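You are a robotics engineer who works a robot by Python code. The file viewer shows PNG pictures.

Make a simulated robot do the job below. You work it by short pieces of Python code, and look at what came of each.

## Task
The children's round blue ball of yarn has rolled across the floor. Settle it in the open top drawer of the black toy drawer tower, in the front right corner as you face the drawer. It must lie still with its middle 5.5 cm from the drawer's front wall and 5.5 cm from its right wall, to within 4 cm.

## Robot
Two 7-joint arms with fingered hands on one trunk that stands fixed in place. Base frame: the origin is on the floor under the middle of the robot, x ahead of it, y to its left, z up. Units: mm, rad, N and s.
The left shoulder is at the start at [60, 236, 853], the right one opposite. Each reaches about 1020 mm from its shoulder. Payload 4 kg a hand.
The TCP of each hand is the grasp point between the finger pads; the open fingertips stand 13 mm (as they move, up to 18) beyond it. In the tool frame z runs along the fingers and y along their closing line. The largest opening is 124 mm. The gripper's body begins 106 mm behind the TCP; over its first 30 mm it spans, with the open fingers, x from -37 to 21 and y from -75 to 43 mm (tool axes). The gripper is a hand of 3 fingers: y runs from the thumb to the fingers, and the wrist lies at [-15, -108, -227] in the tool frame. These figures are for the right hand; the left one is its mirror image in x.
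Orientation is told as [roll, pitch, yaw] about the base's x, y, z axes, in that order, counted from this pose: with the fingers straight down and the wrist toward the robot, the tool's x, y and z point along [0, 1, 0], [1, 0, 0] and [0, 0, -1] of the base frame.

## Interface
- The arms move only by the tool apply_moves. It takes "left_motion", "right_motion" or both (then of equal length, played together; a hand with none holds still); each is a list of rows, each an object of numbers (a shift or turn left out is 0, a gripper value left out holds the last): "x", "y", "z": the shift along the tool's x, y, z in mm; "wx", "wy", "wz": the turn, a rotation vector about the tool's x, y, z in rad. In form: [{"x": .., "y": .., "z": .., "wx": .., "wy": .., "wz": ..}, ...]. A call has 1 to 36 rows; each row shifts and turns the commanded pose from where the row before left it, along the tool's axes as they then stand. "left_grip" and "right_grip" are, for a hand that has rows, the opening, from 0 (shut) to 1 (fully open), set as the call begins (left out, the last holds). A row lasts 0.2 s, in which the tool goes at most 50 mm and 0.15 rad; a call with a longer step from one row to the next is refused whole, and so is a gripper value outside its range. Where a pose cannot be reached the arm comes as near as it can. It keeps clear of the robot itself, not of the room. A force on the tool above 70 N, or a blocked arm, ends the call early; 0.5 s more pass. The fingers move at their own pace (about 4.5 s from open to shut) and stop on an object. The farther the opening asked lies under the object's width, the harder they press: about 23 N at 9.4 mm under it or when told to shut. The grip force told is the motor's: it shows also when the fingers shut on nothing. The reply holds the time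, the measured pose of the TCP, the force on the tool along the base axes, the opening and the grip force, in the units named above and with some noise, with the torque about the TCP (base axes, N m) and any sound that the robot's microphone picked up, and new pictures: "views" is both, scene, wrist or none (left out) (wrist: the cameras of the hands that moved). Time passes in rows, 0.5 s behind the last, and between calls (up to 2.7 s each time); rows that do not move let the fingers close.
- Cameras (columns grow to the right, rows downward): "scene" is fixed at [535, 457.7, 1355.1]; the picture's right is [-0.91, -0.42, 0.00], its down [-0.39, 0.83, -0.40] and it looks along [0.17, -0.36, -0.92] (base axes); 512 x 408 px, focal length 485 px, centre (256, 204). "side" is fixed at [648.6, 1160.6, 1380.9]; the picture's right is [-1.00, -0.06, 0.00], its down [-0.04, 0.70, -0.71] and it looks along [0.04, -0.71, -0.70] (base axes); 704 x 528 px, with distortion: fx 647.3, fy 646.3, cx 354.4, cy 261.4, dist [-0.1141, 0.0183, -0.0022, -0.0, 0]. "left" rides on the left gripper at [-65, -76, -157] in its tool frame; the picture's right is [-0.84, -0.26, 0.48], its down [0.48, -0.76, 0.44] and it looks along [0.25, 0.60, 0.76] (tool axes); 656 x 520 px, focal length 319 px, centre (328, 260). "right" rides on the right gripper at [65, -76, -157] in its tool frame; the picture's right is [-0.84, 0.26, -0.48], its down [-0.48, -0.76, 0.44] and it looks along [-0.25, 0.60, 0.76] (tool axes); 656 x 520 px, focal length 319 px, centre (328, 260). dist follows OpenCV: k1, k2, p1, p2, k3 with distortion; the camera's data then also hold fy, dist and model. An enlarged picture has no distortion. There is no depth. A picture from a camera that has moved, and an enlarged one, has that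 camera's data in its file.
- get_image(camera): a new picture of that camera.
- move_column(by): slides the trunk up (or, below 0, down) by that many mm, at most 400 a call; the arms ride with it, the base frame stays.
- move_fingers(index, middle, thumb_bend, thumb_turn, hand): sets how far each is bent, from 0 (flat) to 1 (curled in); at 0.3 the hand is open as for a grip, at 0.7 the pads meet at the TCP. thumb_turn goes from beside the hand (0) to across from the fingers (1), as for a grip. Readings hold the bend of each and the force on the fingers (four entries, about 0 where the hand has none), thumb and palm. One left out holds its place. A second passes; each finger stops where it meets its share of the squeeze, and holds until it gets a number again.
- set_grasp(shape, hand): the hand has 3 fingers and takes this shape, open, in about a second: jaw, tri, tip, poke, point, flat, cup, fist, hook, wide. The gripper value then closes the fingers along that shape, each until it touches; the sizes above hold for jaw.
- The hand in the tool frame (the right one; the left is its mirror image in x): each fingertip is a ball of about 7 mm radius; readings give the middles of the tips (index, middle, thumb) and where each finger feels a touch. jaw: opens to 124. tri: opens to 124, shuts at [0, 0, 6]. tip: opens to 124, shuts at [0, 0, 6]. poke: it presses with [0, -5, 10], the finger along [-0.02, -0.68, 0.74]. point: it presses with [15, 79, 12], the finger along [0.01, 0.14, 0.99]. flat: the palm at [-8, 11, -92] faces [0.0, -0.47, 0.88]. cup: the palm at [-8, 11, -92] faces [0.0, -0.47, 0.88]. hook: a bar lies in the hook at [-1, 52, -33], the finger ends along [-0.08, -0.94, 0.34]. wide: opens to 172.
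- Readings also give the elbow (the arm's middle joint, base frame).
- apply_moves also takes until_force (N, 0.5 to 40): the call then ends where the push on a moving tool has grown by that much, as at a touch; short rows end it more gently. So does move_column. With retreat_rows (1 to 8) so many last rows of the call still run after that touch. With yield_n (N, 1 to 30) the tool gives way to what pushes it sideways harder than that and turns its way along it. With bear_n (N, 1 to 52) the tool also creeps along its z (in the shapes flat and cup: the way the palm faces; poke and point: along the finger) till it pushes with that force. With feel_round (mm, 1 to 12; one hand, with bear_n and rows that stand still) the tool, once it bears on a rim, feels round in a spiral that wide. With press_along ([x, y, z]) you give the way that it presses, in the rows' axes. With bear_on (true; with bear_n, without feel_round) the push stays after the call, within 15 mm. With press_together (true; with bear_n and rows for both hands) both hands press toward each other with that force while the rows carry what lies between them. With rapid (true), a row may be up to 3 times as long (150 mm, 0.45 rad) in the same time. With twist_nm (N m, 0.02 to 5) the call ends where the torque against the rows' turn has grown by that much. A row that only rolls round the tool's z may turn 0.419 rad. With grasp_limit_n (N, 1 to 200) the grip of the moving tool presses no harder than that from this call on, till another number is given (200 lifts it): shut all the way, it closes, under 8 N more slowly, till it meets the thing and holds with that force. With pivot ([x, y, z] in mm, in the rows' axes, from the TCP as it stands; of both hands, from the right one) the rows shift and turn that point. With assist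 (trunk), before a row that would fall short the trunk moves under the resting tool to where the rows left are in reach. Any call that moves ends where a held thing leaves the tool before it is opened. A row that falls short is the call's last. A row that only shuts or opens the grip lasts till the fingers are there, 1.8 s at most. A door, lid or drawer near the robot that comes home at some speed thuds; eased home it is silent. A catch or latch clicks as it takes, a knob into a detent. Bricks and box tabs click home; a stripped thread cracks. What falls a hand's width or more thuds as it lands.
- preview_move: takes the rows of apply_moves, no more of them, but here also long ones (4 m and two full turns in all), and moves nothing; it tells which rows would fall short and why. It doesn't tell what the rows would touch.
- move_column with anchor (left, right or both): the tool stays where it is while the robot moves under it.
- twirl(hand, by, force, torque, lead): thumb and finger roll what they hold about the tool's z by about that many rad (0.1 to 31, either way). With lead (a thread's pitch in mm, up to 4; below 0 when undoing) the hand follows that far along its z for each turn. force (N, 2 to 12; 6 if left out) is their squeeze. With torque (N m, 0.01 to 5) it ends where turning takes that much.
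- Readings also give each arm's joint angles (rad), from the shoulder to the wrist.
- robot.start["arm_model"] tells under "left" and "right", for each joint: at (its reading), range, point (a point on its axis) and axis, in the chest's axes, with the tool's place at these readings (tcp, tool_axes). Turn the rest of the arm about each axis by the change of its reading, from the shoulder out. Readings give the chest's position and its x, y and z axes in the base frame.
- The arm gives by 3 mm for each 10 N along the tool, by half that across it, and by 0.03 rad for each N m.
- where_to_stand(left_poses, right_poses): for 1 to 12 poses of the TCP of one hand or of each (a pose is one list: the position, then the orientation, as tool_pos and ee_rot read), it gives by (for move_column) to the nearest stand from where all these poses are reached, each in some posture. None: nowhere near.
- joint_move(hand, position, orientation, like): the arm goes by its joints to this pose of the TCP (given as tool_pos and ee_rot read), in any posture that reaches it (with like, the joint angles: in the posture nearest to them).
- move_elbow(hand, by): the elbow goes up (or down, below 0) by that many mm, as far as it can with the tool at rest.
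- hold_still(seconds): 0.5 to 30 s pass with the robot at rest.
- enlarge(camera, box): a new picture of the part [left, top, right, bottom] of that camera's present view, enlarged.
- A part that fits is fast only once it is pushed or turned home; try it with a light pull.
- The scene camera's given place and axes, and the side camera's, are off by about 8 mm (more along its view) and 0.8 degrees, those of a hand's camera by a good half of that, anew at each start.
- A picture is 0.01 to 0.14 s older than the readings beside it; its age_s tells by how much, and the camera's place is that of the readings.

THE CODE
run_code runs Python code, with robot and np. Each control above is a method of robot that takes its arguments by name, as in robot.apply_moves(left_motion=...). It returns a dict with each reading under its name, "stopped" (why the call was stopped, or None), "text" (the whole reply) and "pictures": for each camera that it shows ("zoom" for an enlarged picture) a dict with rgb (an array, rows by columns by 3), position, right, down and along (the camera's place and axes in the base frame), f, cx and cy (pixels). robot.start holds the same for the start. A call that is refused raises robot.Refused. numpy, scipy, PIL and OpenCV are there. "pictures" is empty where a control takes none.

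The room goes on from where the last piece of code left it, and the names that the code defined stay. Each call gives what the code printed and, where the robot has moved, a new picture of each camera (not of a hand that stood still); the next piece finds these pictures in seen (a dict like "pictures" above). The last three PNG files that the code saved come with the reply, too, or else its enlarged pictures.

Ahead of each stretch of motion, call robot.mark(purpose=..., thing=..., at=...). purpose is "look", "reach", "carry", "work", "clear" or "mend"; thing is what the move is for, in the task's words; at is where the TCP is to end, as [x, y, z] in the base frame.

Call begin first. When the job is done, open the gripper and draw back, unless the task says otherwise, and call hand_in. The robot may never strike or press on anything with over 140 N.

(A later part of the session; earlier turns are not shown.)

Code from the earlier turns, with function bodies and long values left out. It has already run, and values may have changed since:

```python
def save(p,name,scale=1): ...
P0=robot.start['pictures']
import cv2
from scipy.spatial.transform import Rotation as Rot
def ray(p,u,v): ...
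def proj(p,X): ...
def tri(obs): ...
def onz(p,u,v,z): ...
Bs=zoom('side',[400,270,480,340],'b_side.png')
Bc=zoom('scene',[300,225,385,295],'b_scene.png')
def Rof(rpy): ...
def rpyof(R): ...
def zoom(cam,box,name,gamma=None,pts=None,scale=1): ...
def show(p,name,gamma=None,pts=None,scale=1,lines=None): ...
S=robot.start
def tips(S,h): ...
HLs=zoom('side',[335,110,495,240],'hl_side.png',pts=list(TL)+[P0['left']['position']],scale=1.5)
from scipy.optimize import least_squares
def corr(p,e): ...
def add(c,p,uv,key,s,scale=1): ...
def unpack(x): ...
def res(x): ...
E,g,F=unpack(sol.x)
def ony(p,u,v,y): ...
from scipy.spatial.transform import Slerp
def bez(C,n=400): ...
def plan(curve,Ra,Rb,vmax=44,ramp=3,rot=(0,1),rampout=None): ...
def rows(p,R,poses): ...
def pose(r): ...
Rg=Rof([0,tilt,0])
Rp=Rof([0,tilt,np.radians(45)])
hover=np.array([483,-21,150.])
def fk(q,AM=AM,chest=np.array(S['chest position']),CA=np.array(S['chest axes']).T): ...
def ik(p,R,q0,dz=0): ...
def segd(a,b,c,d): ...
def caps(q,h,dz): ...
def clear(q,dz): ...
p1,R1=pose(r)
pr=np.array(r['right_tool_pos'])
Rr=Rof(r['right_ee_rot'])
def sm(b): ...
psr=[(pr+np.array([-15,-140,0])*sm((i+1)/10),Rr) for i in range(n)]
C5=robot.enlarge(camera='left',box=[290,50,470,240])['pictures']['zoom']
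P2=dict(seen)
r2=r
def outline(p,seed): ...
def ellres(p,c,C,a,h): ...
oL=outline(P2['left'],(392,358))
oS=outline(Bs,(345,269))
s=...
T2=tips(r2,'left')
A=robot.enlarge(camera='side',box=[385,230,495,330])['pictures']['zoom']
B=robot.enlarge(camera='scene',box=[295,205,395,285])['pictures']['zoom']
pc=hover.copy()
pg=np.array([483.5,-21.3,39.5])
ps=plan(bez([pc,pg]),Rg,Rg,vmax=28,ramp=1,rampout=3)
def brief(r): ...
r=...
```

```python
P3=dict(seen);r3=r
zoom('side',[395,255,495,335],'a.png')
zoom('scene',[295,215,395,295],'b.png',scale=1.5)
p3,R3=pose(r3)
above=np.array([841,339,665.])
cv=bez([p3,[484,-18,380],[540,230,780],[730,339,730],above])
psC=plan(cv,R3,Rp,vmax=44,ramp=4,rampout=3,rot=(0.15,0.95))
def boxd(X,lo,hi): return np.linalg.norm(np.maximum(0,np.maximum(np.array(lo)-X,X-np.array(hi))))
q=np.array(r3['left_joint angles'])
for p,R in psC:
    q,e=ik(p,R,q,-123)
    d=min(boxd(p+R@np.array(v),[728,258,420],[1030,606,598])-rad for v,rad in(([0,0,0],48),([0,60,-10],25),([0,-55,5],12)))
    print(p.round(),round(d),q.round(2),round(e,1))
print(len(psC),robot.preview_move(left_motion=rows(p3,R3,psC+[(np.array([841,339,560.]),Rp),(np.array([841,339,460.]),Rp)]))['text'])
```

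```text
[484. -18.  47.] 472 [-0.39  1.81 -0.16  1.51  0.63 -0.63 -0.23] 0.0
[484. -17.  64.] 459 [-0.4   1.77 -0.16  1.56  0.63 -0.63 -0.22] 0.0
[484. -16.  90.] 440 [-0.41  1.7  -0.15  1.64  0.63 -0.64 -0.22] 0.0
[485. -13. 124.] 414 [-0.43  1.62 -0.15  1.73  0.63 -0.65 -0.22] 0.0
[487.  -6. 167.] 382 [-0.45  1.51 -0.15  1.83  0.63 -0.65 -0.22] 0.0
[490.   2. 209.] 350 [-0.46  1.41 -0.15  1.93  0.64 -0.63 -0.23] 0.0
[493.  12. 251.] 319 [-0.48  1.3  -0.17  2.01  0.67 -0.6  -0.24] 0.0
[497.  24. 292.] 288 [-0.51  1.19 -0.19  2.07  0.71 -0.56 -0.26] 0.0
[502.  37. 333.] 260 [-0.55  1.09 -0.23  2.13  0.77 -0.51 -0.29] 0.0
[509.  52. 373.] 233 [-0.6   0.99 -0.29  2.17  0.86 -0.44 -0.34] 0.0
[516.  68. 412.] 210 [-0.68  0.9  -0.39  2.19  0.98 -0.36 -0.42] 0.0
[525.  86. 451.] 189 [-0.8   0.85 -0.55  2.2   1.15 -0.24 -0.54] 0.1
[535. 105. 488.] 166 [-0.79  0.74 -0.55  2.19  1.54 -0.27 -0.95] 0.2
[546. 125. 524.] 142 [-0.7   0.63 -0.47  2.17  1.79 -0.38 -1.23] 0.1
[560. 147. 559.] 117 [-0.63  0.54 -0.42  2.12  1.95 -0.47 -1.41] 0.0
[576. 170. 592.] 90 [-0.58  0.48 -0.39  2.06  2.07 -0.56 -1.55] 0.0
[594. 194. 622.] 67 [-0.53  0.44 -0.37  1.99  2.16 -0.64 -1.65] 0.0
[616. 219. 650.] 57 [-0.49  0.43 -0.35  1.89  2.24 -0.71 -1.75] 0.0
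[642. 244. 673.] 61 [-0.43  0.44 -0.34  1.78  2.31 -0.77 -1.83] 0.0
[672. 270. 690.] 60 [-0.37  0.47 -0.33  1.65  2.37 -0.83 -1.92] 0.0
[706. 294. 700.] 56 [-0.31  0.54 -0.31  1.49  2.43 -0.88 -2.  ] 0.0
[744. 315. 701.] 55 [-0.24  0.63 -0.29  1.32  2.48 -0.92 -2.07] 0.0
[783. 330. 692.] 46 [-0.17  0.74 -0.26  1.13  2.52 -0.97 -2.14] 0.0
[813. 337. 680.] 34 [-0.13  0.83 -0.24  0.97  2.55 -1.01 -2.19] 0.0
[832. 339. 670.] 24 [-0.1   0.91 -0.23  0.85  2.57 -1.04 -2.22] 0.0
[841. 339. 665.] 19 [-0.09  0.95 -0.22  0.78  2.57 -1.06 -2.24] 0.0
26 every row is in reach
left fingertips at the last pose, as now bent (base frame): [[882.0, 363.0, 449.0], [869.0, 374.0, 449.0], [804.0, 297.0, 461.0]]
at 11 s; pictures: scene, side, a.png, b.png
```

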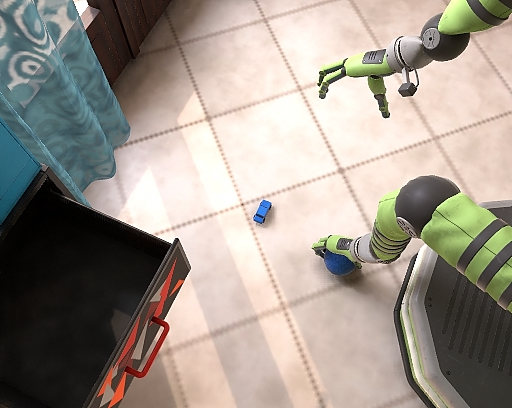

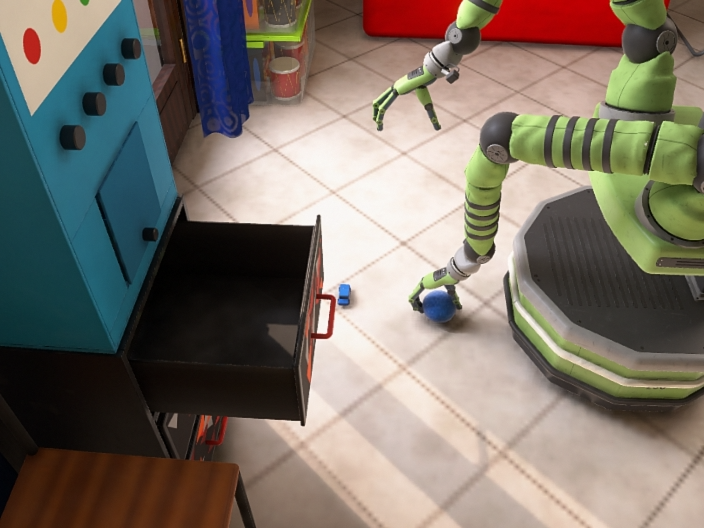

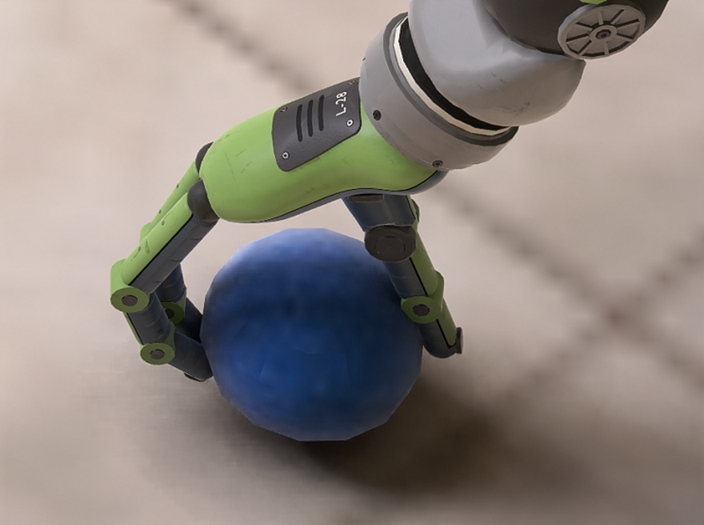

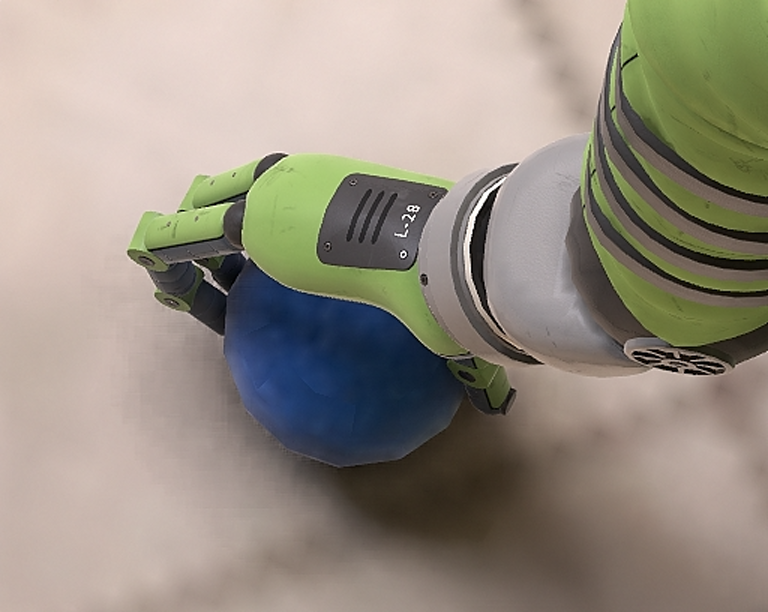

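```python
robot.mark(purpose='carry',thing='blue ball of yarn',at=[840,338,472])
up=p3+[0,2,55]
r=robot.apply_moves(left_motion=rows(p3,R3,[(p3+[0,0,8],R3),(p3+[0,.5,27],R3),(up,R3)]))
brief(r)
ff=r['left_finger forces']
if r['stopped'] is None and abs(r['left_gripper_width']-87.6)<3 and ff[0]>1 and ff[1]>1 and ff[4]>5:
    pa,Ra=pose(r)
    cv=bez([pa,[490,10,400],[540,240,780],[730,339,730],above])
    psC=plan(cv,Ra,Rp,vmax=44,ramp=2,rampout=3,rot=(0.0,0.8))
    r=robot.apply_moves(left_motion=rows(pa,Ra,psC))
    brief(r)
```

```text
stopped None
clock: 11.7
left_tool_pos: [484.6, -18.3, 93.7]
left_ee_rot: [0.002, 0.135, 0.005]
left_wrist_force: [-0.1, -0.6, 0.3]
left_torque: [0.05, 0.0, 0.03]
left_gripper_width: 84.8
left_grasp_force: 9.8
left_shape: jaw
left_bend: [0.44, 0.46, 0.42, 0.99]
left_finger forces: [7.0, 1.9, 0.0, 0.0, 8.8, 0.1]
left_fingertips: [[-7.0, 48.5, 4.9], [9.1, 45.6, 5.0], [0.6, -53.0, 4.1]]
left_touch: [[-8.7, 42.6, 3.9], [6.6, 39.3, 4.0], [0.1, -29.4, -16.4]]
left_joint angles: [-0.419, 1.696, -0.148, 1.649, 0.628, -0.651, -0.215]
left_elbow: [419.5, 64.4, 700.0]
left joints allow a turn about the tool's z of: [3.84, -5.411]
trunk travel left (down, up): [-96.0, 494.0]
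chest position: [2.2, -0.3, 731.2]
stopped stopped in row 7 (left hand): the held thing left the tool; the commanded pose is now the measured one
clock: 13.5
left_tool_pos: [498.7, 28.4, 300.4]
left_ee_rot: [0.0, 0.137, 0.157]
left_wrist_force: [-0.7, -0.5, -1.1]
left_torque: [-0.04, 0.02, 0.01]
left_gripper_width: 48.6
left_grasp_force: 0.1
left_shape: jaw
left_bend: [0.56, 0.55, 0.53, 1.0]
left_finger forces: [0.1, 0.1, 0.1, 0.0, 0.1, 0.1]
left_fingertips: [[-8.3, 27.8, 4.6], [8.4, 30.1, 4.8], [0.0, -34.8, 6.7]]
left_joint angles: [-0.518, 1.176, -0.188, 2.082, 0.819, -0.574, -0.257]
left_elbow: [393.0, 103.9, 908.5]
left joints allow a turn about the tool's z of: [4.363, -5.411]
trunk travel left (down, up): [-97.0, 493.0]
chest position: [1.9, -1.2, 733.4]
stopped in row 7 (left hand): the held thing left the tool; the commanded pose is now the measured one
at 14 s; pictures: scene, left, side
```

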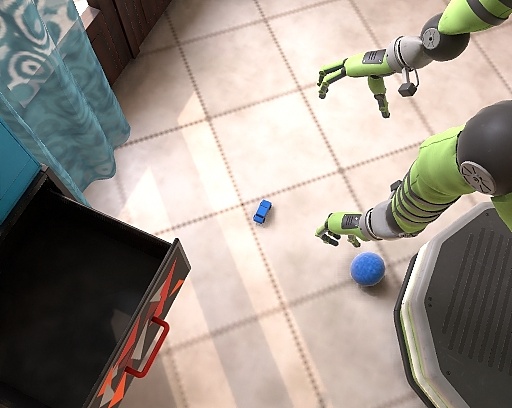

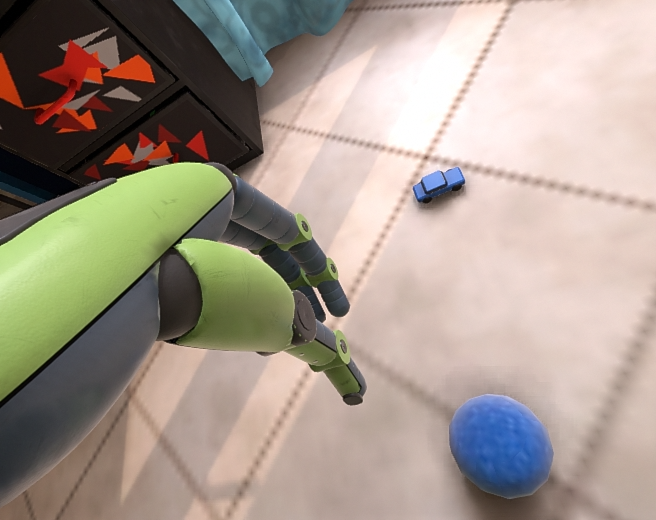

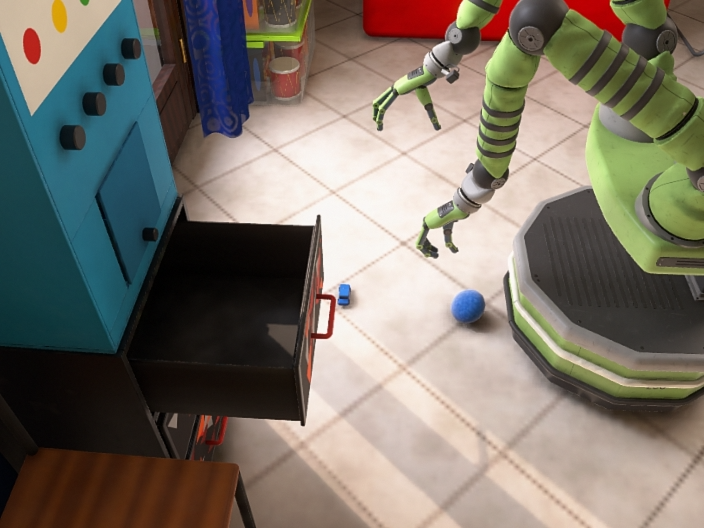

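```python
P4=dict(seen);r4=r
def findblob(p,near=None):
    a=np.asarray(p['rgb']).astype(int);m=(((a[...,2]-a[...,0])>40)&((a[...,2]-a[...,1])>25)).astype(np.uint8)
    m=cv2.morphologyEx(m,cv2.MORPH_OPEN,np.ones((9,9)))
    n,l,st,ce=cv2.connectedComponentsWithStats(m)
    i=1+np.argmin([np.linalg.norm(ce[k]-near) if st[k,4]>400 else 1e9 for k in range(1,n)]);return ce[i]
def fitball(p,guess,z=40):
    c=findblob(p,proj(p,guess)).astype(int);o=outline(p,c)
    s=least_squares(lambda x:ellres(p,o,np.array([x[0],x[1],z]),x[2],40),[guess[0],guess[1],47],loss='soft_l1');return s.x,s.fun.std()
print(fitball(corr(P4['left'],E['left']),[410,-20,40]))
for i in range(3):
    g=robot.get_image(camera='left');pl=g['pictures']['left'];print(g.get('clock'),fitball(corr(pl,E['left']),[410,-20,40]))
print(g['text'])
Bs2=zoom('side',[425,265,525,345],'a.png')
Bc2=zoom('scene',[330,230,430,310],'b.png',scale=1.5)
Bl2=zoom('left',[400,360,600,520],'c.png')
```

```text
(array([407.305, -22.355,  46.562]), np.float64(0.8121585883500615))
None (array([407.343, -22.467,  46.486]), np.float64(0.7789464673772099))
None (array([407.165, -22.42 ,  46.506]), np.float64(0.7761119942232912))
None (array([407.282, -22.487,  46.544]), np.float64(0.777744894036209))
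taken
at 15 s; pictures: a.png, b.png, c.png
```

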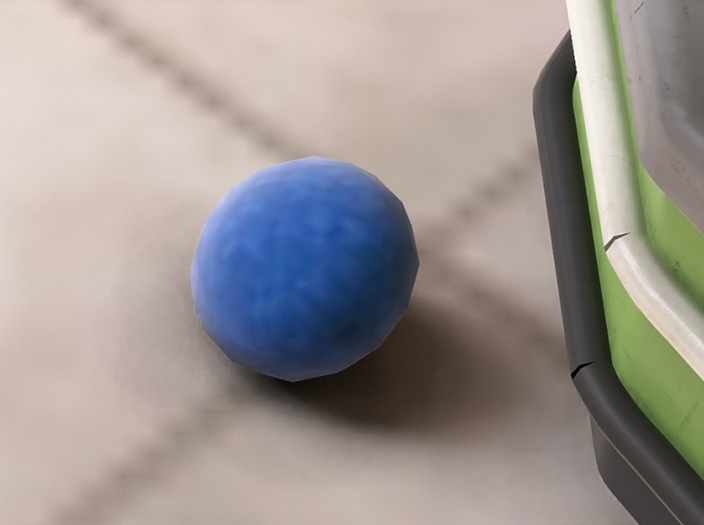

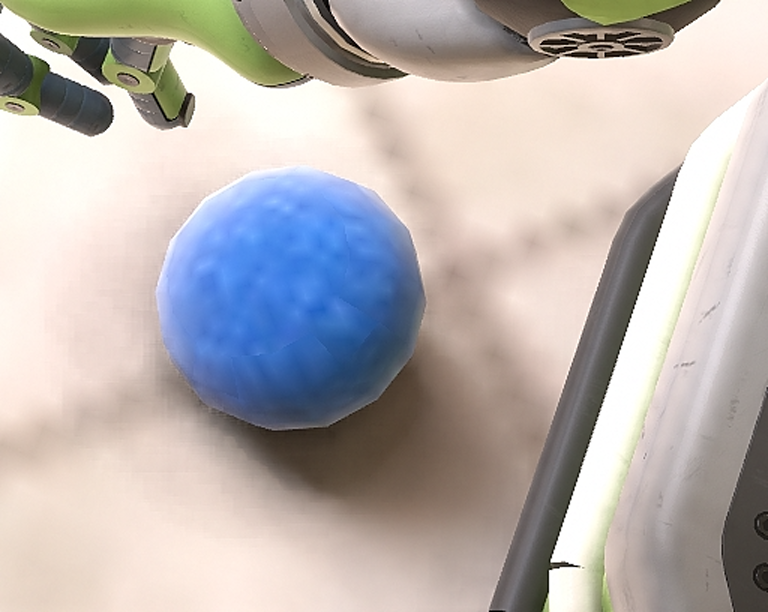

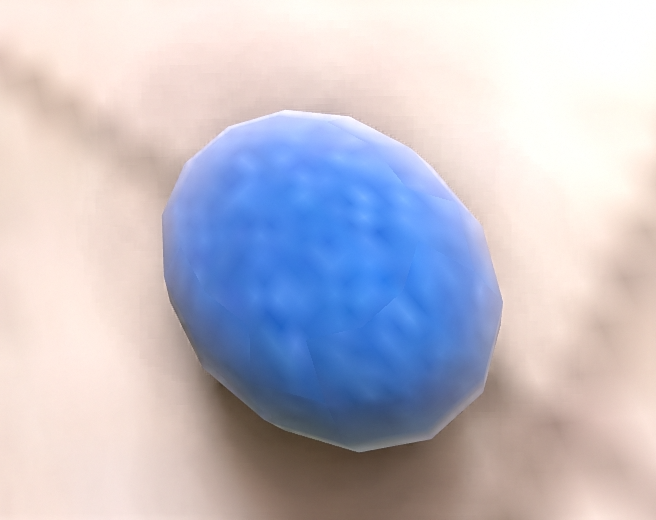

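```python
def ontool(p,u,v,r,x):
    P,R=pose(r);o,d=ray(p,u,v);o=R.T@(o-P);d=R.T@d;return (o+d*(x-o[0])/d[0])
Za=corr(robot.enlarge(camera='side',box=[395,255,495,335])['pictures']['zoom'],E['side'])
print('at grasp')
for nm,uv,x in(('th MCP',(391,243),12),('th IP',(421,310),9),('th tip',(441,341),0),('f MCP',(203,203),14),('f PIP',(129,300),21),('f DIP',(155,353),19),('f tip',(200,364),9)):
    print(nm,ontool(Za,*uv,r3,x).round(1))
print('open')
cH=corr(HLs,E['side'])
for nm,uv,x in(('th MCP',(610,506),12),('th IP',(657,622),9),('th tip',(688,684),0),('f MCP',(297,396),14),('f PIP',(131,545),21),('f DIP',(131,650),19),('f tip',(180,691),9)):
    print(nm,ontool(cH,uv[0]/1.5,uv[1]/1.5,S,x).round(1))
Hn=zoom('side',[400,180,500,270],'a.png',scale=1.5)
# ball in failed grip
pl=corr(P3['left'],E['left'])
o=np.array([(280,279),(300,263),(329,255),(355,257),(385,272),(405,295),(416,325),(415,355),(405,385),(388,408)])
s=least_squares(lambda x:ellres(pl,o,np.array([x[0],x[1],40]),47.3,40),[486,-20]);P,R=pose(r3);print(s.x,s.fun,R.T@(np.r_[s.x,40]-P))
show(P3['left'],'b.png',scale=1.5)
zoom('left',[120,140,440,440],'c.png',scale=1.5)
```

```text
at grasp
th MCP [ 12.  -32.2 -67.3]
th IP [  9.  -43.1 -21.8]
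th tip [  0.  -51.    8.7]
f MCP [ 14.   42.1 -99.6]
f PIP [ 21.   75.9 -51.2]
f DIP [ 19.   67.9 -15. ]
f tip [ 9.  50.2  5.1]
open
th MCP [ 12.  -41.7 -65.7]
th IP [  9.  -57.2 -24.8]
th tip [  0.  -68.3   4.5]
f MCP [ 14.   38.9 -99.4]
f PIP [ 21.   80.7 -55.3]
f DIP [ 19.   81.3 -17.8]
f tip [ 9.  68.9  5. ]
[483.998 -18.312] [-2.203 -0.768 -0.265  0.233  0.507  0.531  0.275 -0.74  -1.115 -1.198] [-0.31  -0.01  -1.513]
at 15 s; pictures: a.png, b.png, c.png
```

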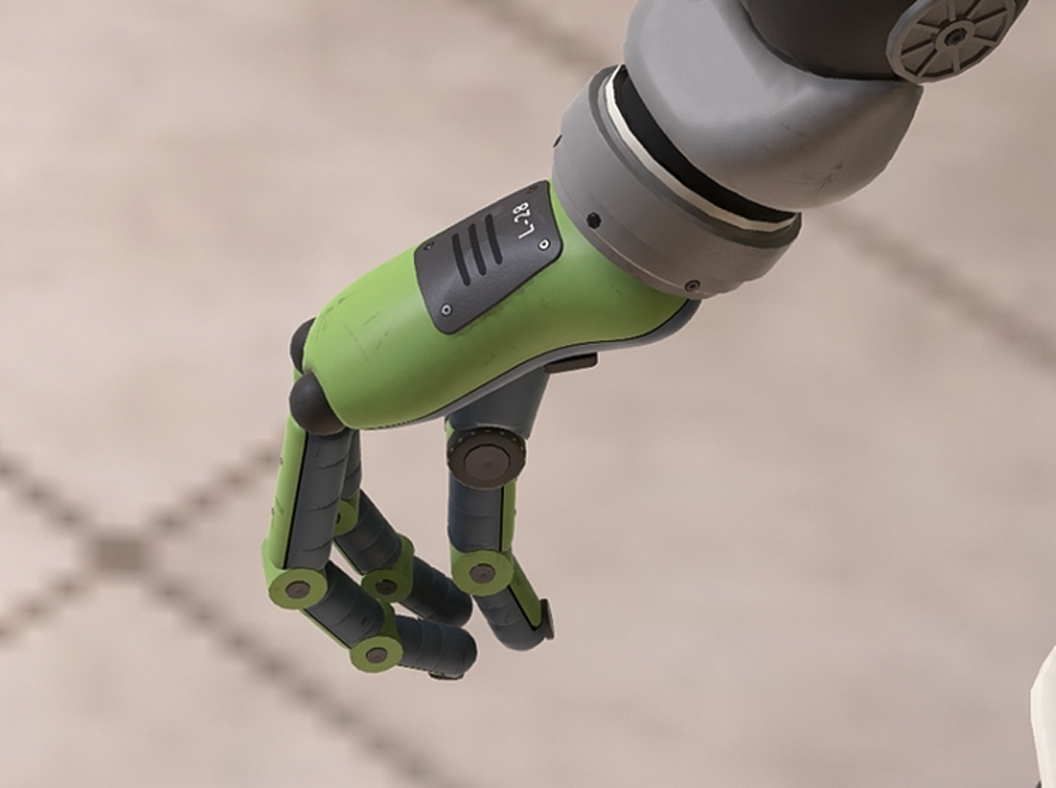

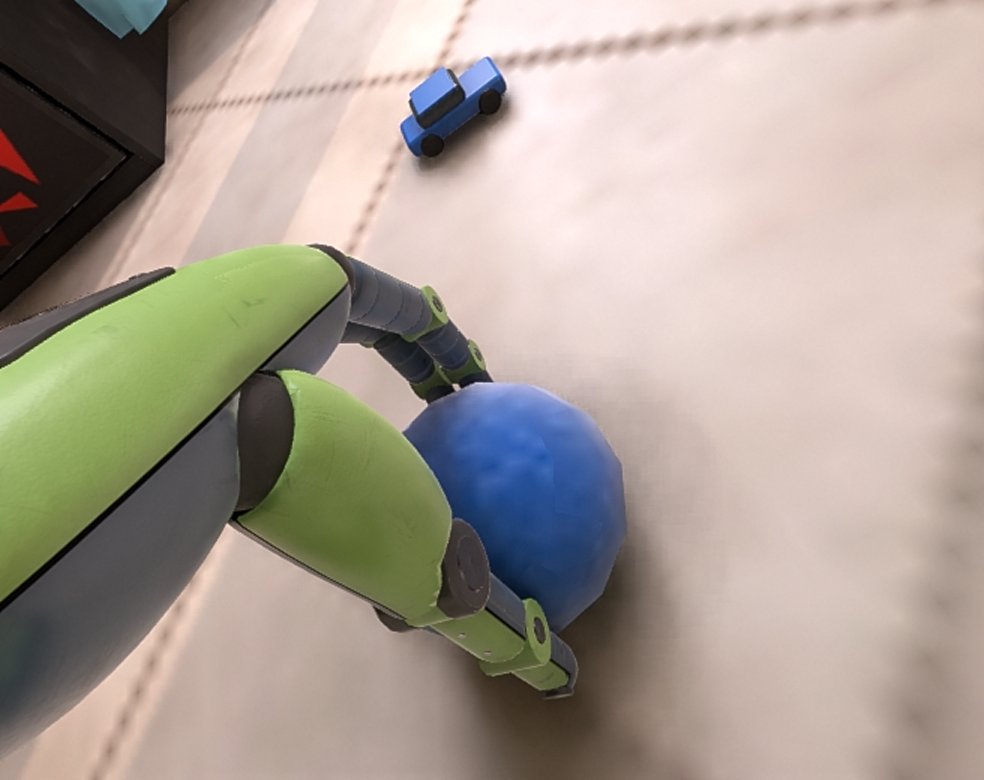

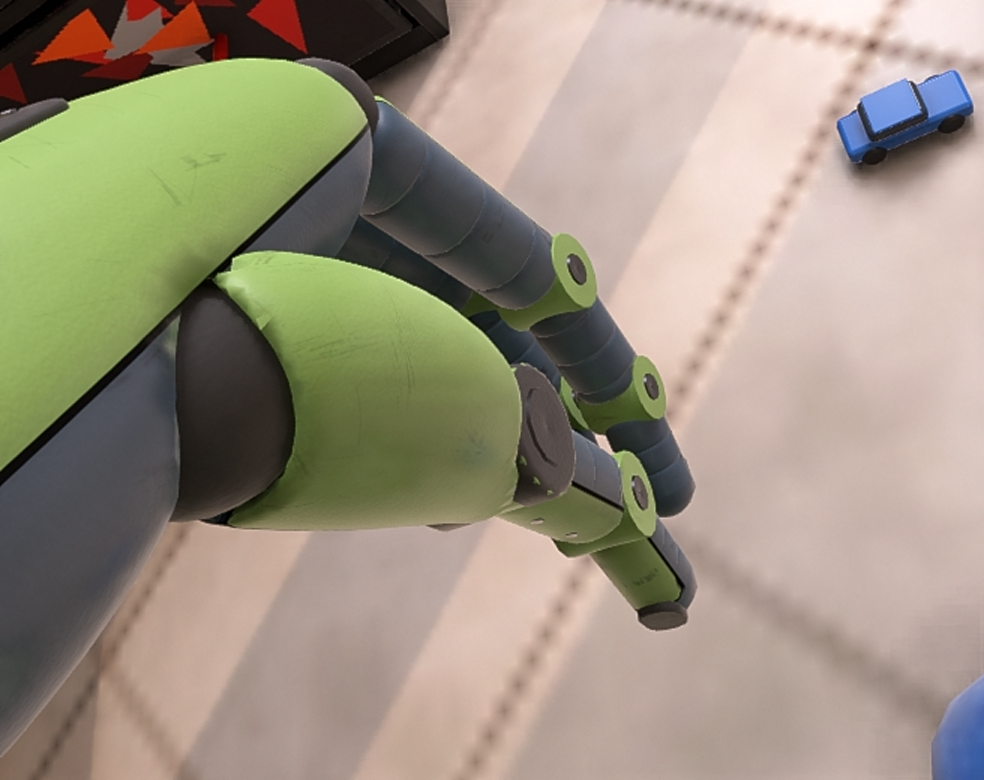

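```python
cH=corr(Hn,E['side'])
for nm,uv,x in(('th MCP',(487,462),12),('th IP',(482,573),9),('th tip',(521,627),0),('f MCP',(319,404),14),('f PIP',(298,589),21),('f DIP',(376,655),19),('f tip',(453,651),9)):
    print(nm,ontool(cH,uv[0]/1.5,uv[1]/1.5,r4,x).round(1))
def ellres2(p,c,C,a,h,ax):
    ax=ax/np.linalg.norm(ax);M=np.eye(3)/a+np.outer(ax,ax)*(1/h-1/a);o=[]
    for u,v in c:
        O,d=ray(p,u,v);O=M@(O-C);d=M@d;d/=np.linalg.norm(d);o.append((np.linalg.norm(O-d*(O@d))-1)*a)
    return np.array(o)
def outline2(p,seed,th=0):
    a=np.asarray(p['rgb']).astype(int);m=((a[...,2]-a[...,0])>th).astype(np.uint8)
    m=cv2.morphologyEx(m,cv2.MORPH_OPEN,np.ones((7,7)))
    n,l=cv2.connectedComponents(m);m=(l==l[seed[1],seed[0]]).astype(np.uint8)
    c=max(cv2.findContours(m,cv2.RETR_EXTERNAL,cv2.CHAIN_APPROX_NONE)[0],key=len)[:,0]
    return c[::max(1,len(c)//60)]
for V,g0 in(([(corr(Bs,E['side']),(345,269)),(corr(Bc,E['scene']),(247,196)),(corr(P2['left'],E['left']),(392,358))],[486,-19]),([(corr(Bs2,E['side']),(305,268)),(corr(Bc2,E['scene']),(194,198)),(corr(Bl2,E['left']),(330,280))],[407,-22])):
    O=[outline2(p,s_,4) for p,s_ in V]
    s=least_squares(lambda x:np.concatenate([ellres2(p,o,x[:3],x[3],x[4],np.r_[x[5:7],1]) for (p,_),o in zip(V,O)]),[*g0,41,47,40,.1,.1],loss='cauchy',f_scale=.7)
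    print(s.x,np.median(abs(s.fun)))
```

```text
th MCP [ 12.   -3.  -64.6]
th IP [  9.   -0.4 -20.4]
th tip [  0.  -11.9  12.3]
f MCP [ 14.   40.8 -97.8]
f PIP [ 21.   51.5 -38.3]
f DIP [19.  31.5 -6. ]
f tip [9.  8.8 7.9]
[486.565 -18.704  39.086  48.632  40.171   0.032  -0.037] 0.6528155910927111
[407.516 -22.135  39.096  48.764  40.199   0.808   0.043] 0.3626664487602159
at 15 s; pictures: none, as the robot has not moved
```

```python
from scipy.optimize import minimize
TH={0.3:[(-41.7,-66),(-57.2,-25.5),(-68.8,2.3)],0.39:[(-32.2,-67.3),(-44.5,-22.5),(-54.4,6)],0.7:[(-3,-66),(-0.4,-23),(-9,8)]}
FI={0.3:[(40,-99),(80.7,-55.3),(81.3,-17.8),(69,5)],0.44:[(40,-99),(75,-51),(67,-15),(48,5)],0.7:[(40,-99),(51.5,-40),(31.5,-8),(7,5)]}
def chain(D,b):
    k=sorted(D);A=np.array([D[i] for i in k]);return np.array([[np.interp(b,k,A[:,j,m]) for m in range(2)] for j in range(A.shape[1])])
def ps_(c,a,b):
    t=np.clip((c-a)@(b-a)/((b-a)@(b-a)),0,1);return np.linalg.norm(c-a-t*(b-a))
def dists(c,bt,bf):
    T=chain(TH,bt);Fg=chain(FI,bf)
    return np.array([np.linalg.norm(c-T[0])-12,ps_(c,T[0],T[1])-9,ps_(c,T[1],T[2])-8,(c-[11,-92])@[-.47,.88],ps_(c,Fg[0],Fg[1])-9,ps_(c,Fg[1],Fg[2])-8,ps_(c,Fg[2],Fg[3])-7.3])
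print('thMCP thprox thdist palm fprox fmid fdist')
for bt,bf in((.42,.42),(.44,.44),(.46,.46),(.48,.48),(.5,.5),(.4,.52),(.35,.56),(.3,.6),(.5,.42)):
    G=[(dists(np.array([y,z]),bt,bf).min(),y,z) for y in np.arange(-15,35,.5) for z in np.arange(-60,-20,.5)]
    m=max(G);print(bt,bf,np.round(m,1),dists(np.array(m[1:]),bt,bf).round(1))
p4,R4=pose(r4)
ballc=np.array([407.4,-22.3,40])
def based(X):
    # clearance to base (front face x=305, top z=260)
    return np.linalg.norm([max(0,X[0]-305),max(0,X[2]-260)])
for yaw in(-120,-105,-90,80,90,100):
    Rr=Rof([0,0,np.radians(yaw)]);pt=ballc+[0,0,-20]
    h=pt+[0,0,110]
    pp=plan(bez([p4,[430,-10,250],h+[0,0,50],h]),R4,Rr,vmax=14,ramp=1)
    q=np.array(r4['left_joint angles']);cl=[]
    for p,R in pp+[(pt,Rr)]:
        q,e=ik(p,R,q,-123)
    print(yaw,q.round(2),round(e,1),'elbow',(fk(q)[2][3]+[0,0,-123]).round(),'wrist',round(based(pt+Rr@[15,-108,-227])-55),'cam',round(based(pt+Rr@[-68,-84,-167])-22))
    print(robot.preview_move(left_motion=rows(p4,R4,pp+[(pt,Rr)]))['text'])
```

```text
thMCP thprox thdist palm fprox fmid fdist
0.42 0.42 [ 44.6  18.5 -37. ] [44.6 44.7 52.5 44.9 45.5 45.7 44.9]
0.44 0.44 [ 43.   19.5 -38.5] [43.  43.1 51.1 43.1 43.2 43.5 43.3]
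0.46 0.46 [ 41.   20.  -39.5] [41.3 41.1 49.1 42.  41.  41.  41.7]
0.48 0.48 [ 38.9  20.  -39.5] [39.6 38.9 46.4 42.  39.7 38.9 39.9]
0.5 0.5 [ 36.8  20.5 -41.5] [37.3 36.8 44.8 40.  36.9 36.9 39.3]
0.4 0.52 [ 40.7  13.5 -39.5] [40.7 41.4 51.1 45.  42.6 40.9 40.7]
0.35 0.56 [ 40.7  10.  -41.5] [40.8 42.9 54.7 44.9 42.1 40.7 41.1]
0.3 0.6 [ 41.    6.5 -44. ] [41.  43.9 58.3 44.4 41.7 41.  42.2]
0.5 0.42 [ 40.5  23.5 -36.5] [42.6 40.5 46.1 43.  41.8 40.6 40.8]
-120 [ 0.47  1.95  0.5   1.29 -1.06  0.51 -1.53] 0.0 elbow [385. 310. 513.] wrist 114 cam 64
every row is in reach
left fingertips at the last pose, as now bent (base frame): [[398.0, -22.0, 15.0], [411.0, -32.0, 15.0], [414.0, -10.0, 12.0]]
-105 [ 0.5   1.92  0.45  1.38 -1.21  0.3  -1.16] 0.1 elbow [384. 326. 518.] wrist 90 cam 36
every row is in reach
left fingertips at the last pose, as now bent (base frame): [[398.0, -25.0, 15.0], [414.0, -31.0, 15.0], [410.0, -9.0, 12.0]]
-90 [ 0.    1.82 -0.06  1.47 -1.2  -0.38 -0.38] 0.1 elbow [436. 192. 605.] wrist 62 cam 12
every row is in reach
left fingertips at the last pose, as now bent (base frame): [[399.0, -27.0, 15.0], [416.0, -29.0, 15.0], [407.0, -9.0, 12.0]]
80 [-0.48  2.02  0.02  1.19  1.88 -0.99  0.01] 0.0 elbow [362.  15. 593.] wrist 14 cam 133
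every row is in reach
left fingertips at the last pose, as now bent (base frame): [[416.0, -18.0, 15.0], [400.0, -13.0, 15.0], [405.0, -35.0, 12.0]]
90 [-0.45  2.02  0.04  1.13  1.99 -1.02  0.03] 0.0 elbow [365.  23. 587.] wrist 32 cam 148
every row is in reach
left fingertips at the last pose, as now bent (base frame): [[415.0, -17.0, 15.0], [398.0, -15.0, 15.0], [407.0, -35.0, 12.0]]
100 [-0.45  2.03  0.02  1.07  2.15 -1.03  0.04] 0.5 elbow [364.  24. 584.] wrist 51 cam 162
every row is in reach
left fingertips at the last pose, as now bent (base frame): [[414.0, -16.0, 15.0], [397.0, -17.0, 15.0], [409.0, -35.0, 12.0]]
at 15 s; pictures: scene, left, side
```

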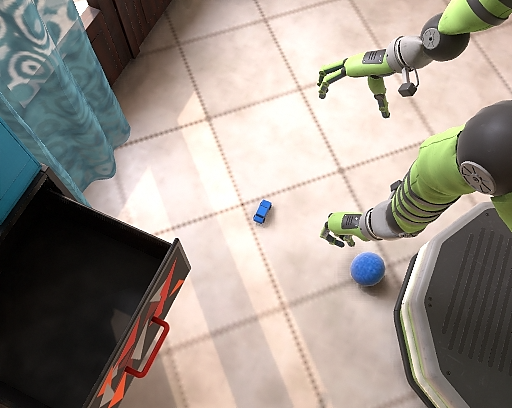

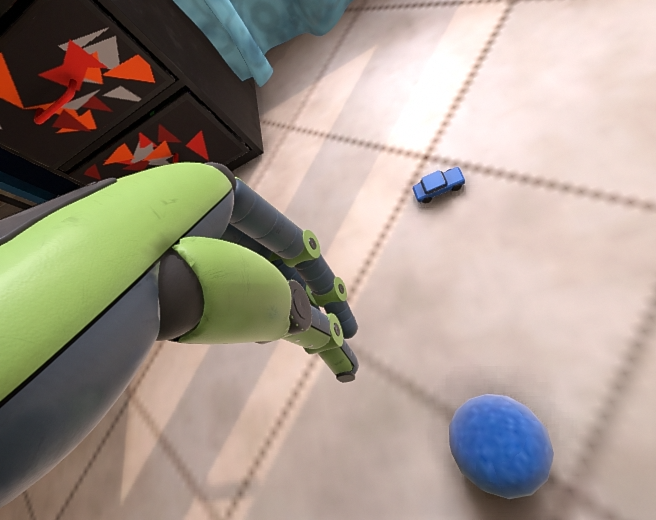

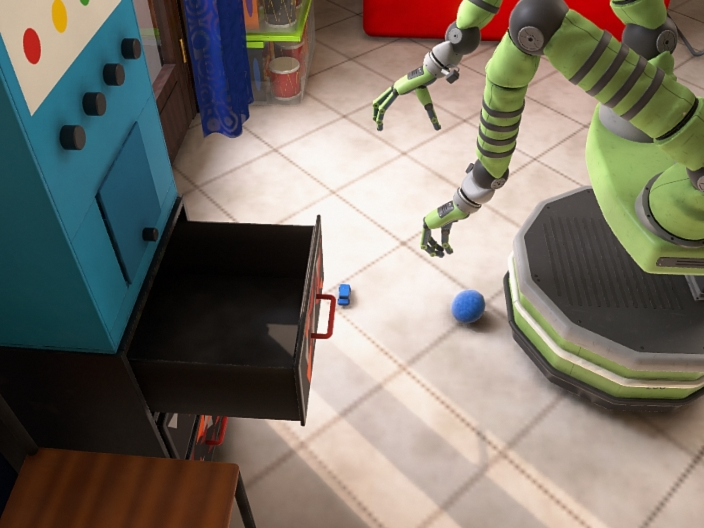

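```python
yawg=np.radians(95)
Rg2=Rof([0,0,yawg])
pt=ballc-Rg2@[0,9.5,-20]
h2=pt+[0,0,95]
def plan2(curve,Ra,Rb,n,ramp=2,ro=3,rot=(0,1)):
    s=np.r_[0,np.cumsum(np.linalg.norm(np.diff(curve,axis=0),axis=1))];L=s[-1]
    w=np.array([min(1,(i+1)/(ramp+1),(n-i)/(ro+1)) for i in range(n)]);u=np.cumsum(w)/w.sum()
    sl=Slerp([0,1],Rot.from_matrix([Ra,Rb]))
    return [(np.array([np.interp(a*L,s,curve[:,j]) for j in range(3)]),sl(np.clip((a-rot[0])/(rot[1]-rot[0]),0,1)).as_matrix()) for a in u]
pp=plan2(bez([p4,[440,-15,250],h2+[0,0,70],h2]),R4,Rg2,14)
rw=rows(p4,R4,pp);print(pt,max(np.linalg.norm([x['wx'],x['wy'],x['wz']]) for x in rw))
ext=[(pt,Rg2),(pt+[0,0,-3],Rg2),(h2,Rg2),(np.array([470,40,330.]),Rof([0,.1,1.4])),(np.array([560,160,560.]),Rof([0,.15,1.1])),(np.array([700,300,690.]),Rof([0,.2,.8])),(np.array([835,333,640.]),Rof([0,.2,.8])),(np.array([835,333,540.]),Rof([0,.2,.8])),(np.array([835,333,450.]),Rof([0,.2,.8]))]
print(robot.preview_move(left_motion=rows(p4,R4,pp+ext))['text'])
for d in(10,20,30):
    print(d,robot.preview_move(left_motion=rows(p4,R4,pp+[(pt+[0,0,-d],Rg2)]))['text'])
```

```text
[408.228 -31.764  20.   ] 0.13096395524065557
every row is in reach
left fingertips at the last pose, as now bent (base frame): [[843.0, 332.0, 444.0], [832.0, 345.0, 443.0], [825.0, 324.0, 444.0]]
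10 left hand would fall short: row 15 (row 15: joint 2 at its end (1 is at the shoulder); short by 3.0 mm and 0.0 rad; the last pose is in reach with the trunk moved by -50.0 mm; with assist the robot looks for a place from which the rows are in reach)
left fingertips at the last pose, as now bent (base frame): [[415.0, -25.0, 5.0], [398.0, -25.0, 5.0], [409.0, -44.0, 2.0]]
20 left hand would fall short: row 15 (row 15: joint 2 at its end (1 is at the shoulder); short by 13.0 mm and 0.0 rad; the last pose is in reach with the trunk moved by -50.0 mm; with assist the robot looks for a place from which the rows are in reach)
left fingertips at the last pose, as now bent (base frame): [[415.0, -25.0, -5.0], [398.0, -25.0, -5.0], [409.0, -44.0, -8.0]]
30 left hand would fall short: row 15 (row 15: joint 2 at its end (1 is at the shoulder); short by 23.0 mm and 0.0 rad; the last pose is in reach with the trunk moved by -50.0 mm; with assist the robot looks for a place from which the rows are in reach)
left fingertips at the last pose, as now bent (base frame): [[415.0, -25.0, -15.0], [398.0, -25.0, -15.0], [409.0, -44.0, -18.0]]
at 15 s; pictures: scene, side
```

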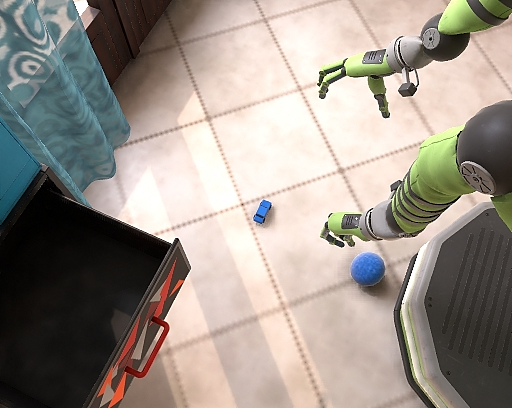

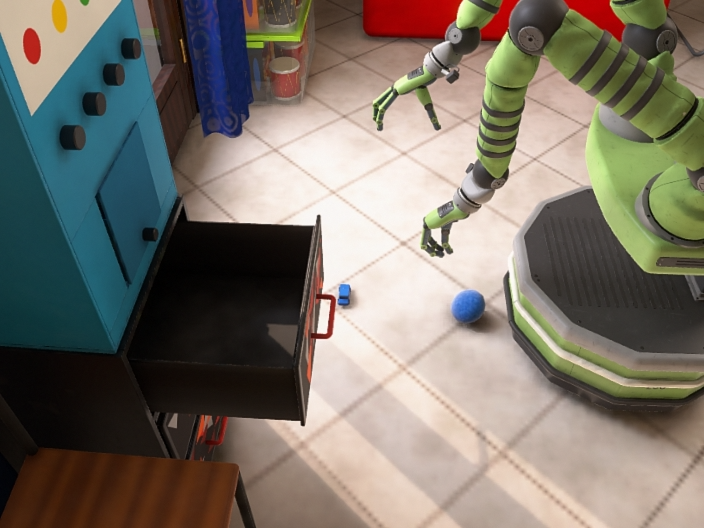

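```python
robot.mark(purpose='mend',thing='blue ball of yarn',at=[408,-32,20])
r=robot.apply_moves(left_motion=rw,left_grip=1.0)
brief(r);r5=r
```

```text
stopped None
clock: 18.1
left_tool_pos: [409.3, -31.0, 116.3]
left_ee_rot: [0.001, -0.001, 1.66]
left_wrist_force: [0.4, 0.4, 0.6]
left_torque: [0.02, 0.01, 0.0]
left_gripper_width: 118.6
left_grasp_force: 0.0
left_shape: jaw
left_bend: [0.3, 0.3, 0.25, 0.98]
left_finger forces: [0.1, 0.0, 0.0, 0.1, 0.1, 0.1]
left_fingertips: [[-7.5, 68.6, 5.2], [9.6, 69.6, 5.1], [0.0, -69.5, 2.6]]
left_joint angles: [-0.506, 1.787, 0.065, 1.391, 2.086, -1.03, 0.115]
left_elbow: [390.4, 21.1, 680.7]
left joints allow a turn about the tool's z of: [1.396, -0.873]
trunk travel left (down, up): [-97.0, 493.0]
chest position: [1.9, -1.5, 733.5]
at 18 s; pictures: scene, left, side
```

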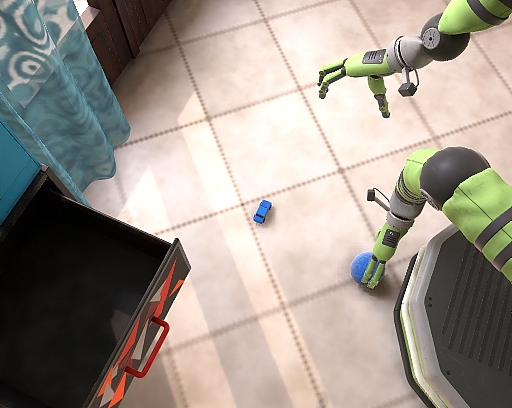

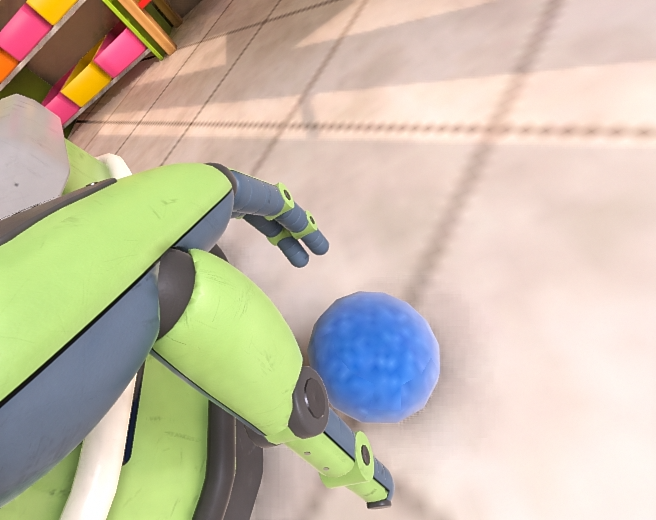

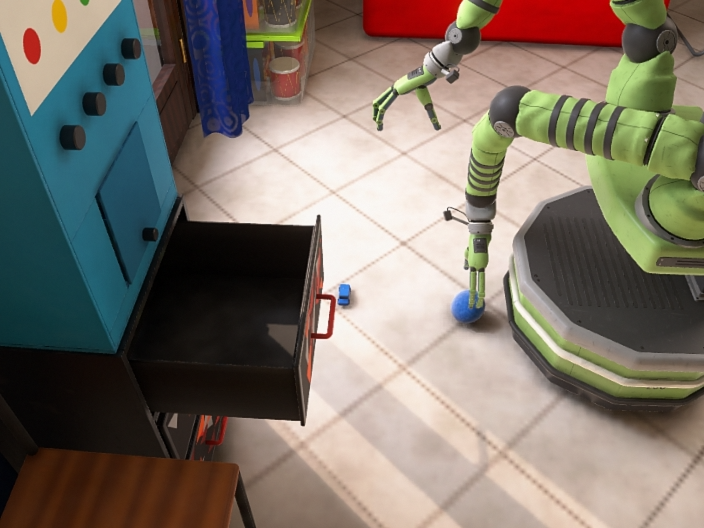

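```python
P5=dict(seen)
def corrL(p):
    # left camera correction carried in the camera's own axes
    A0=np.array([P0['left'][k] for k in('right','down','along')]).T;A1=np.array([p[k] for k in('right','down','along')]).T
    M=A1@A0.T;return corr(p,np.r_[M@E['left'][:3],M@E['left'][3:]])
ax=np.array([.808,.043,1])
o=outline2(P5['left'],(380,355),4);o=o[o[:,0]>322];o=o[~((o[:,0]<365)&(o[:,1]>370))]
for nm,pl in(('raw',P5['left']),('corr',corrL(P5['left']))):
    s=least_squares(lambda x:ellres2(pl,o,np.r_[x[:2],39.5],48.5*x[2],40.2*x[2],ax),[407,-22,1],loss='soft_l1');print(nm,s.x,s.fun.std())
p5,R5=pose(r5)
T5=p5+np.array(S['left_fingertips'])@R5.T
A=corr(robot.enlarge(camera='side',box=[420,235,540,335])['pictures']['zoom'],E['side']);show(A,'a.png',pts=list(T5)+[ballc],scale=1.5)
B=corr(robot.enlarge(camera='scene',box=[330,215,430,300])['pictures']['zoom'],E['scene']);show(B,'b.png',pts=list(T5)+[ballc],scale=2)
print(T5,P5['left']['position'],p5+R5@[-65,-76,-157])
```

```text
raw [405.935 -24.007   1.01 ] 0.4440806190323624
corr [405.651 -22.069   1.   ] 0.44012323020060085
[[411.786  38.804 111.461]
 [393.694  36.784 111.278]
 [415.825 -99.489 113.931]] [ 480.7 -101.7  274.1] [ 480.982 -101.05   273.159]
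at 18 s; pictures: a.png, b.png
```

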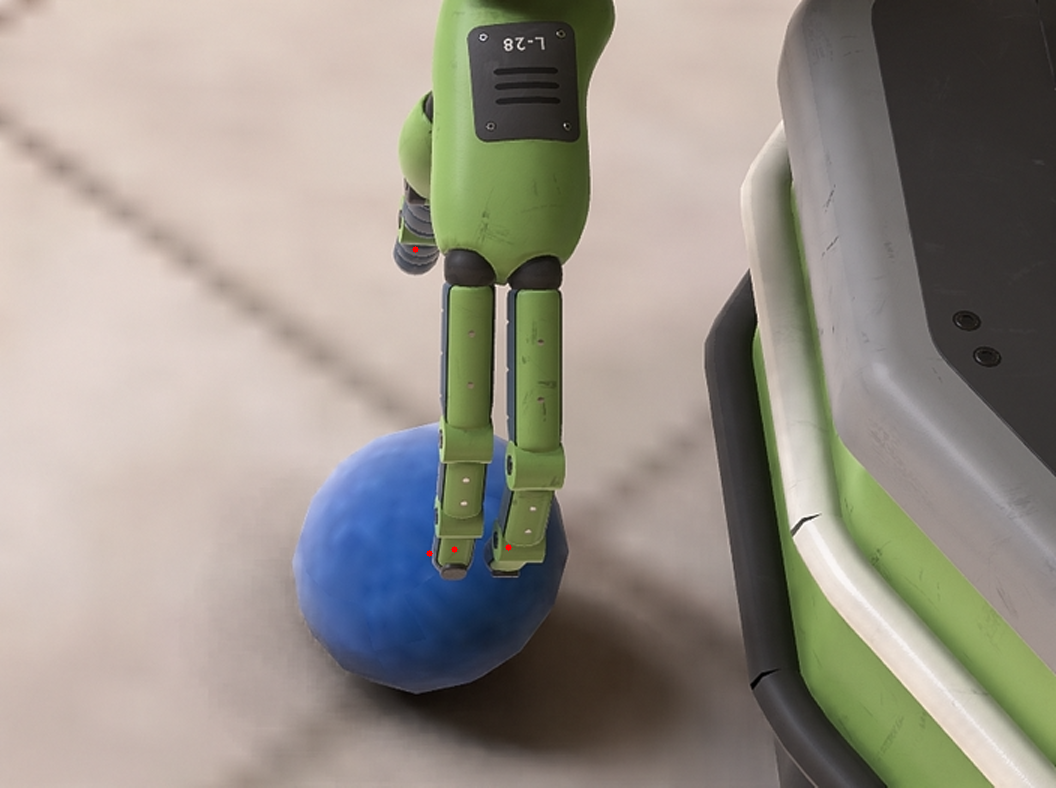

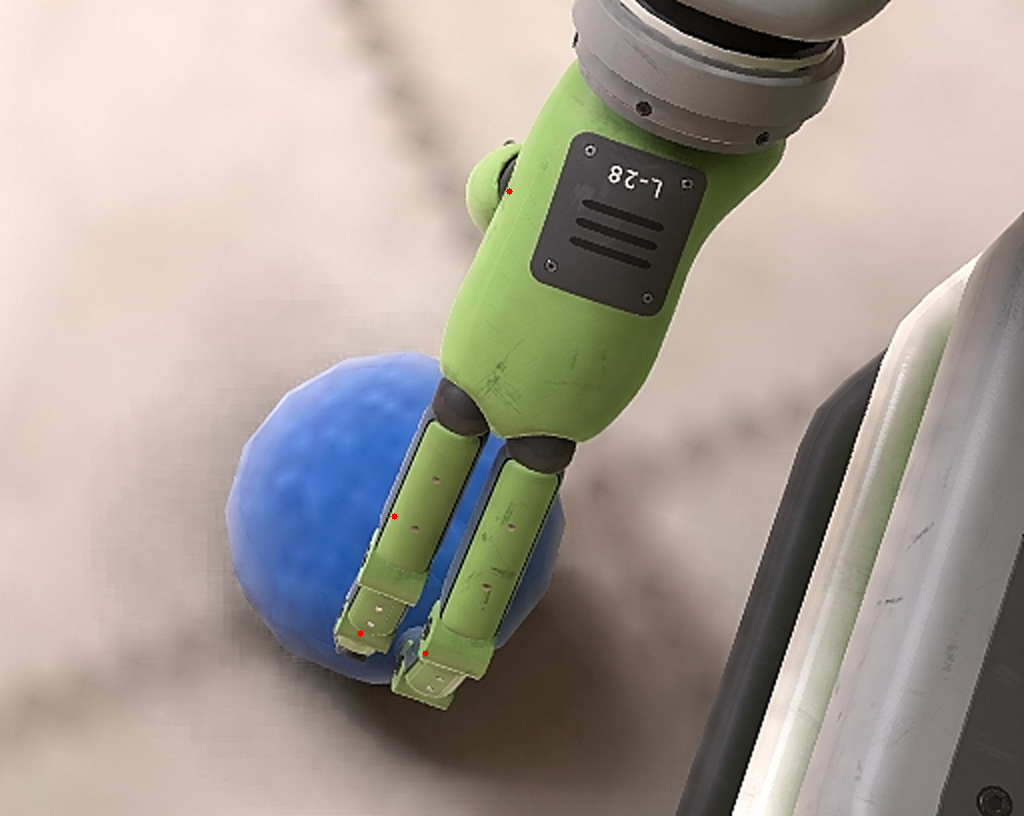

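```python
robot.mark(purpose='mend',thing='blue ball of yarn',at=[407.5,-32,20])
pg2=p5+[-1.5,-0.5,-96.5]
r=robot.apply_moves(left_motion=rows(p5,R5,plan(bez([p5,pg2]),R5,R5,vmax=25,ramp=1,rampout=3)))
brief(r)
if r['stopped'] is None and np.linalg.norm(r['left_wrist_force'])<4 and max(r['left_finger forces'])<1 and abs(r['left_tool_pos'][0]-407.6)<1.6 and r['left_tool_pos'][2]<23:
    r=robot.apply_moves(left_motion=[{}],left_grip=0.565,grasp_limit_n=6,views='wrist')
    brief(r);G1=r['pictures']['left'];show(G1,'g1.png')
r6=r
```

```text
stopped None
clock: 19.8
left_tool_pos: [406.6, -28.8, 19.8]
left_ee_rot: [0.001, -0.001, 1.66]
left_wrist_force: [-0.5, 0.2, -0.5]
left_torque: [0.02, -0.04, 0.0]
left_gripper_width: 118.6
left_grasp_force: 0.1
left_shape: jaw
left_bend: [0.3, 0.3, 0.25, 0.98]
left_finger forces: [0.1, 0.0, 0.0, 0.0, 0.0, 0.0]
left_fingertips: [[-7.5, 68.6, 5.2], [9.6, 69.6, 5.1], [0.0, -69.5, 2.6]]
left_joint angles: [-0.463, 2.046, 0.038, 1.065, 2.084, -1.042, 0.026]
left_elbow: [357.7, 21.1, 583.4]
left joints allow a turn about the tool's z of: [0.524, -0.873]
trunk travel left (down, up): [-97.0, 493.0]
chest position: [1.9, -1.5, 733.9]
stopped None
clock: 21.2
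left_tool_pos: [406.9, -30.3, 19.1]
left_ee_rot: [0.0, -0.001, 1.66]
left_wrist_force: [-0.7, 0.8, 2.9]
left_mean force: [-0.05, 0.02, 1.32]
left_torque: [0.04, -0.03, 0.04]
left_gripper_width: 88.5
left_grasp_force: 5.8
left_shape: jaw
left_bend: [0.42, 0.43, 0.4, 0.99]
left_finger forces: [6.7, 2.4, 0.0, 0.0, 9.5, 0.0]
left_fingertips: [[-8.4, 50.2, 5.2], [8.3, 49.1, 4.7], [-0.4, -55.1, 5.8]]
left_touch: [[-8.9, 50.4, -5.6], [7.6, 44.8, 1.8], [-2.6, -28.6, -35.8]]
left_joint angles: [-0.463, 2.042, 0.038, 1.068, 2.082, -1.04, 0.028]
left_elbow: [358.0, 19.7, 586.4]
left joints allow a turn about the tool's z of: [0.524, -1.047]
trunk travel left (down, up): [-97.0, 493.0]
chest position: [1.8, -1.4, 733.9]
at 21 s; pictures: scene, left, side, g1.png
```

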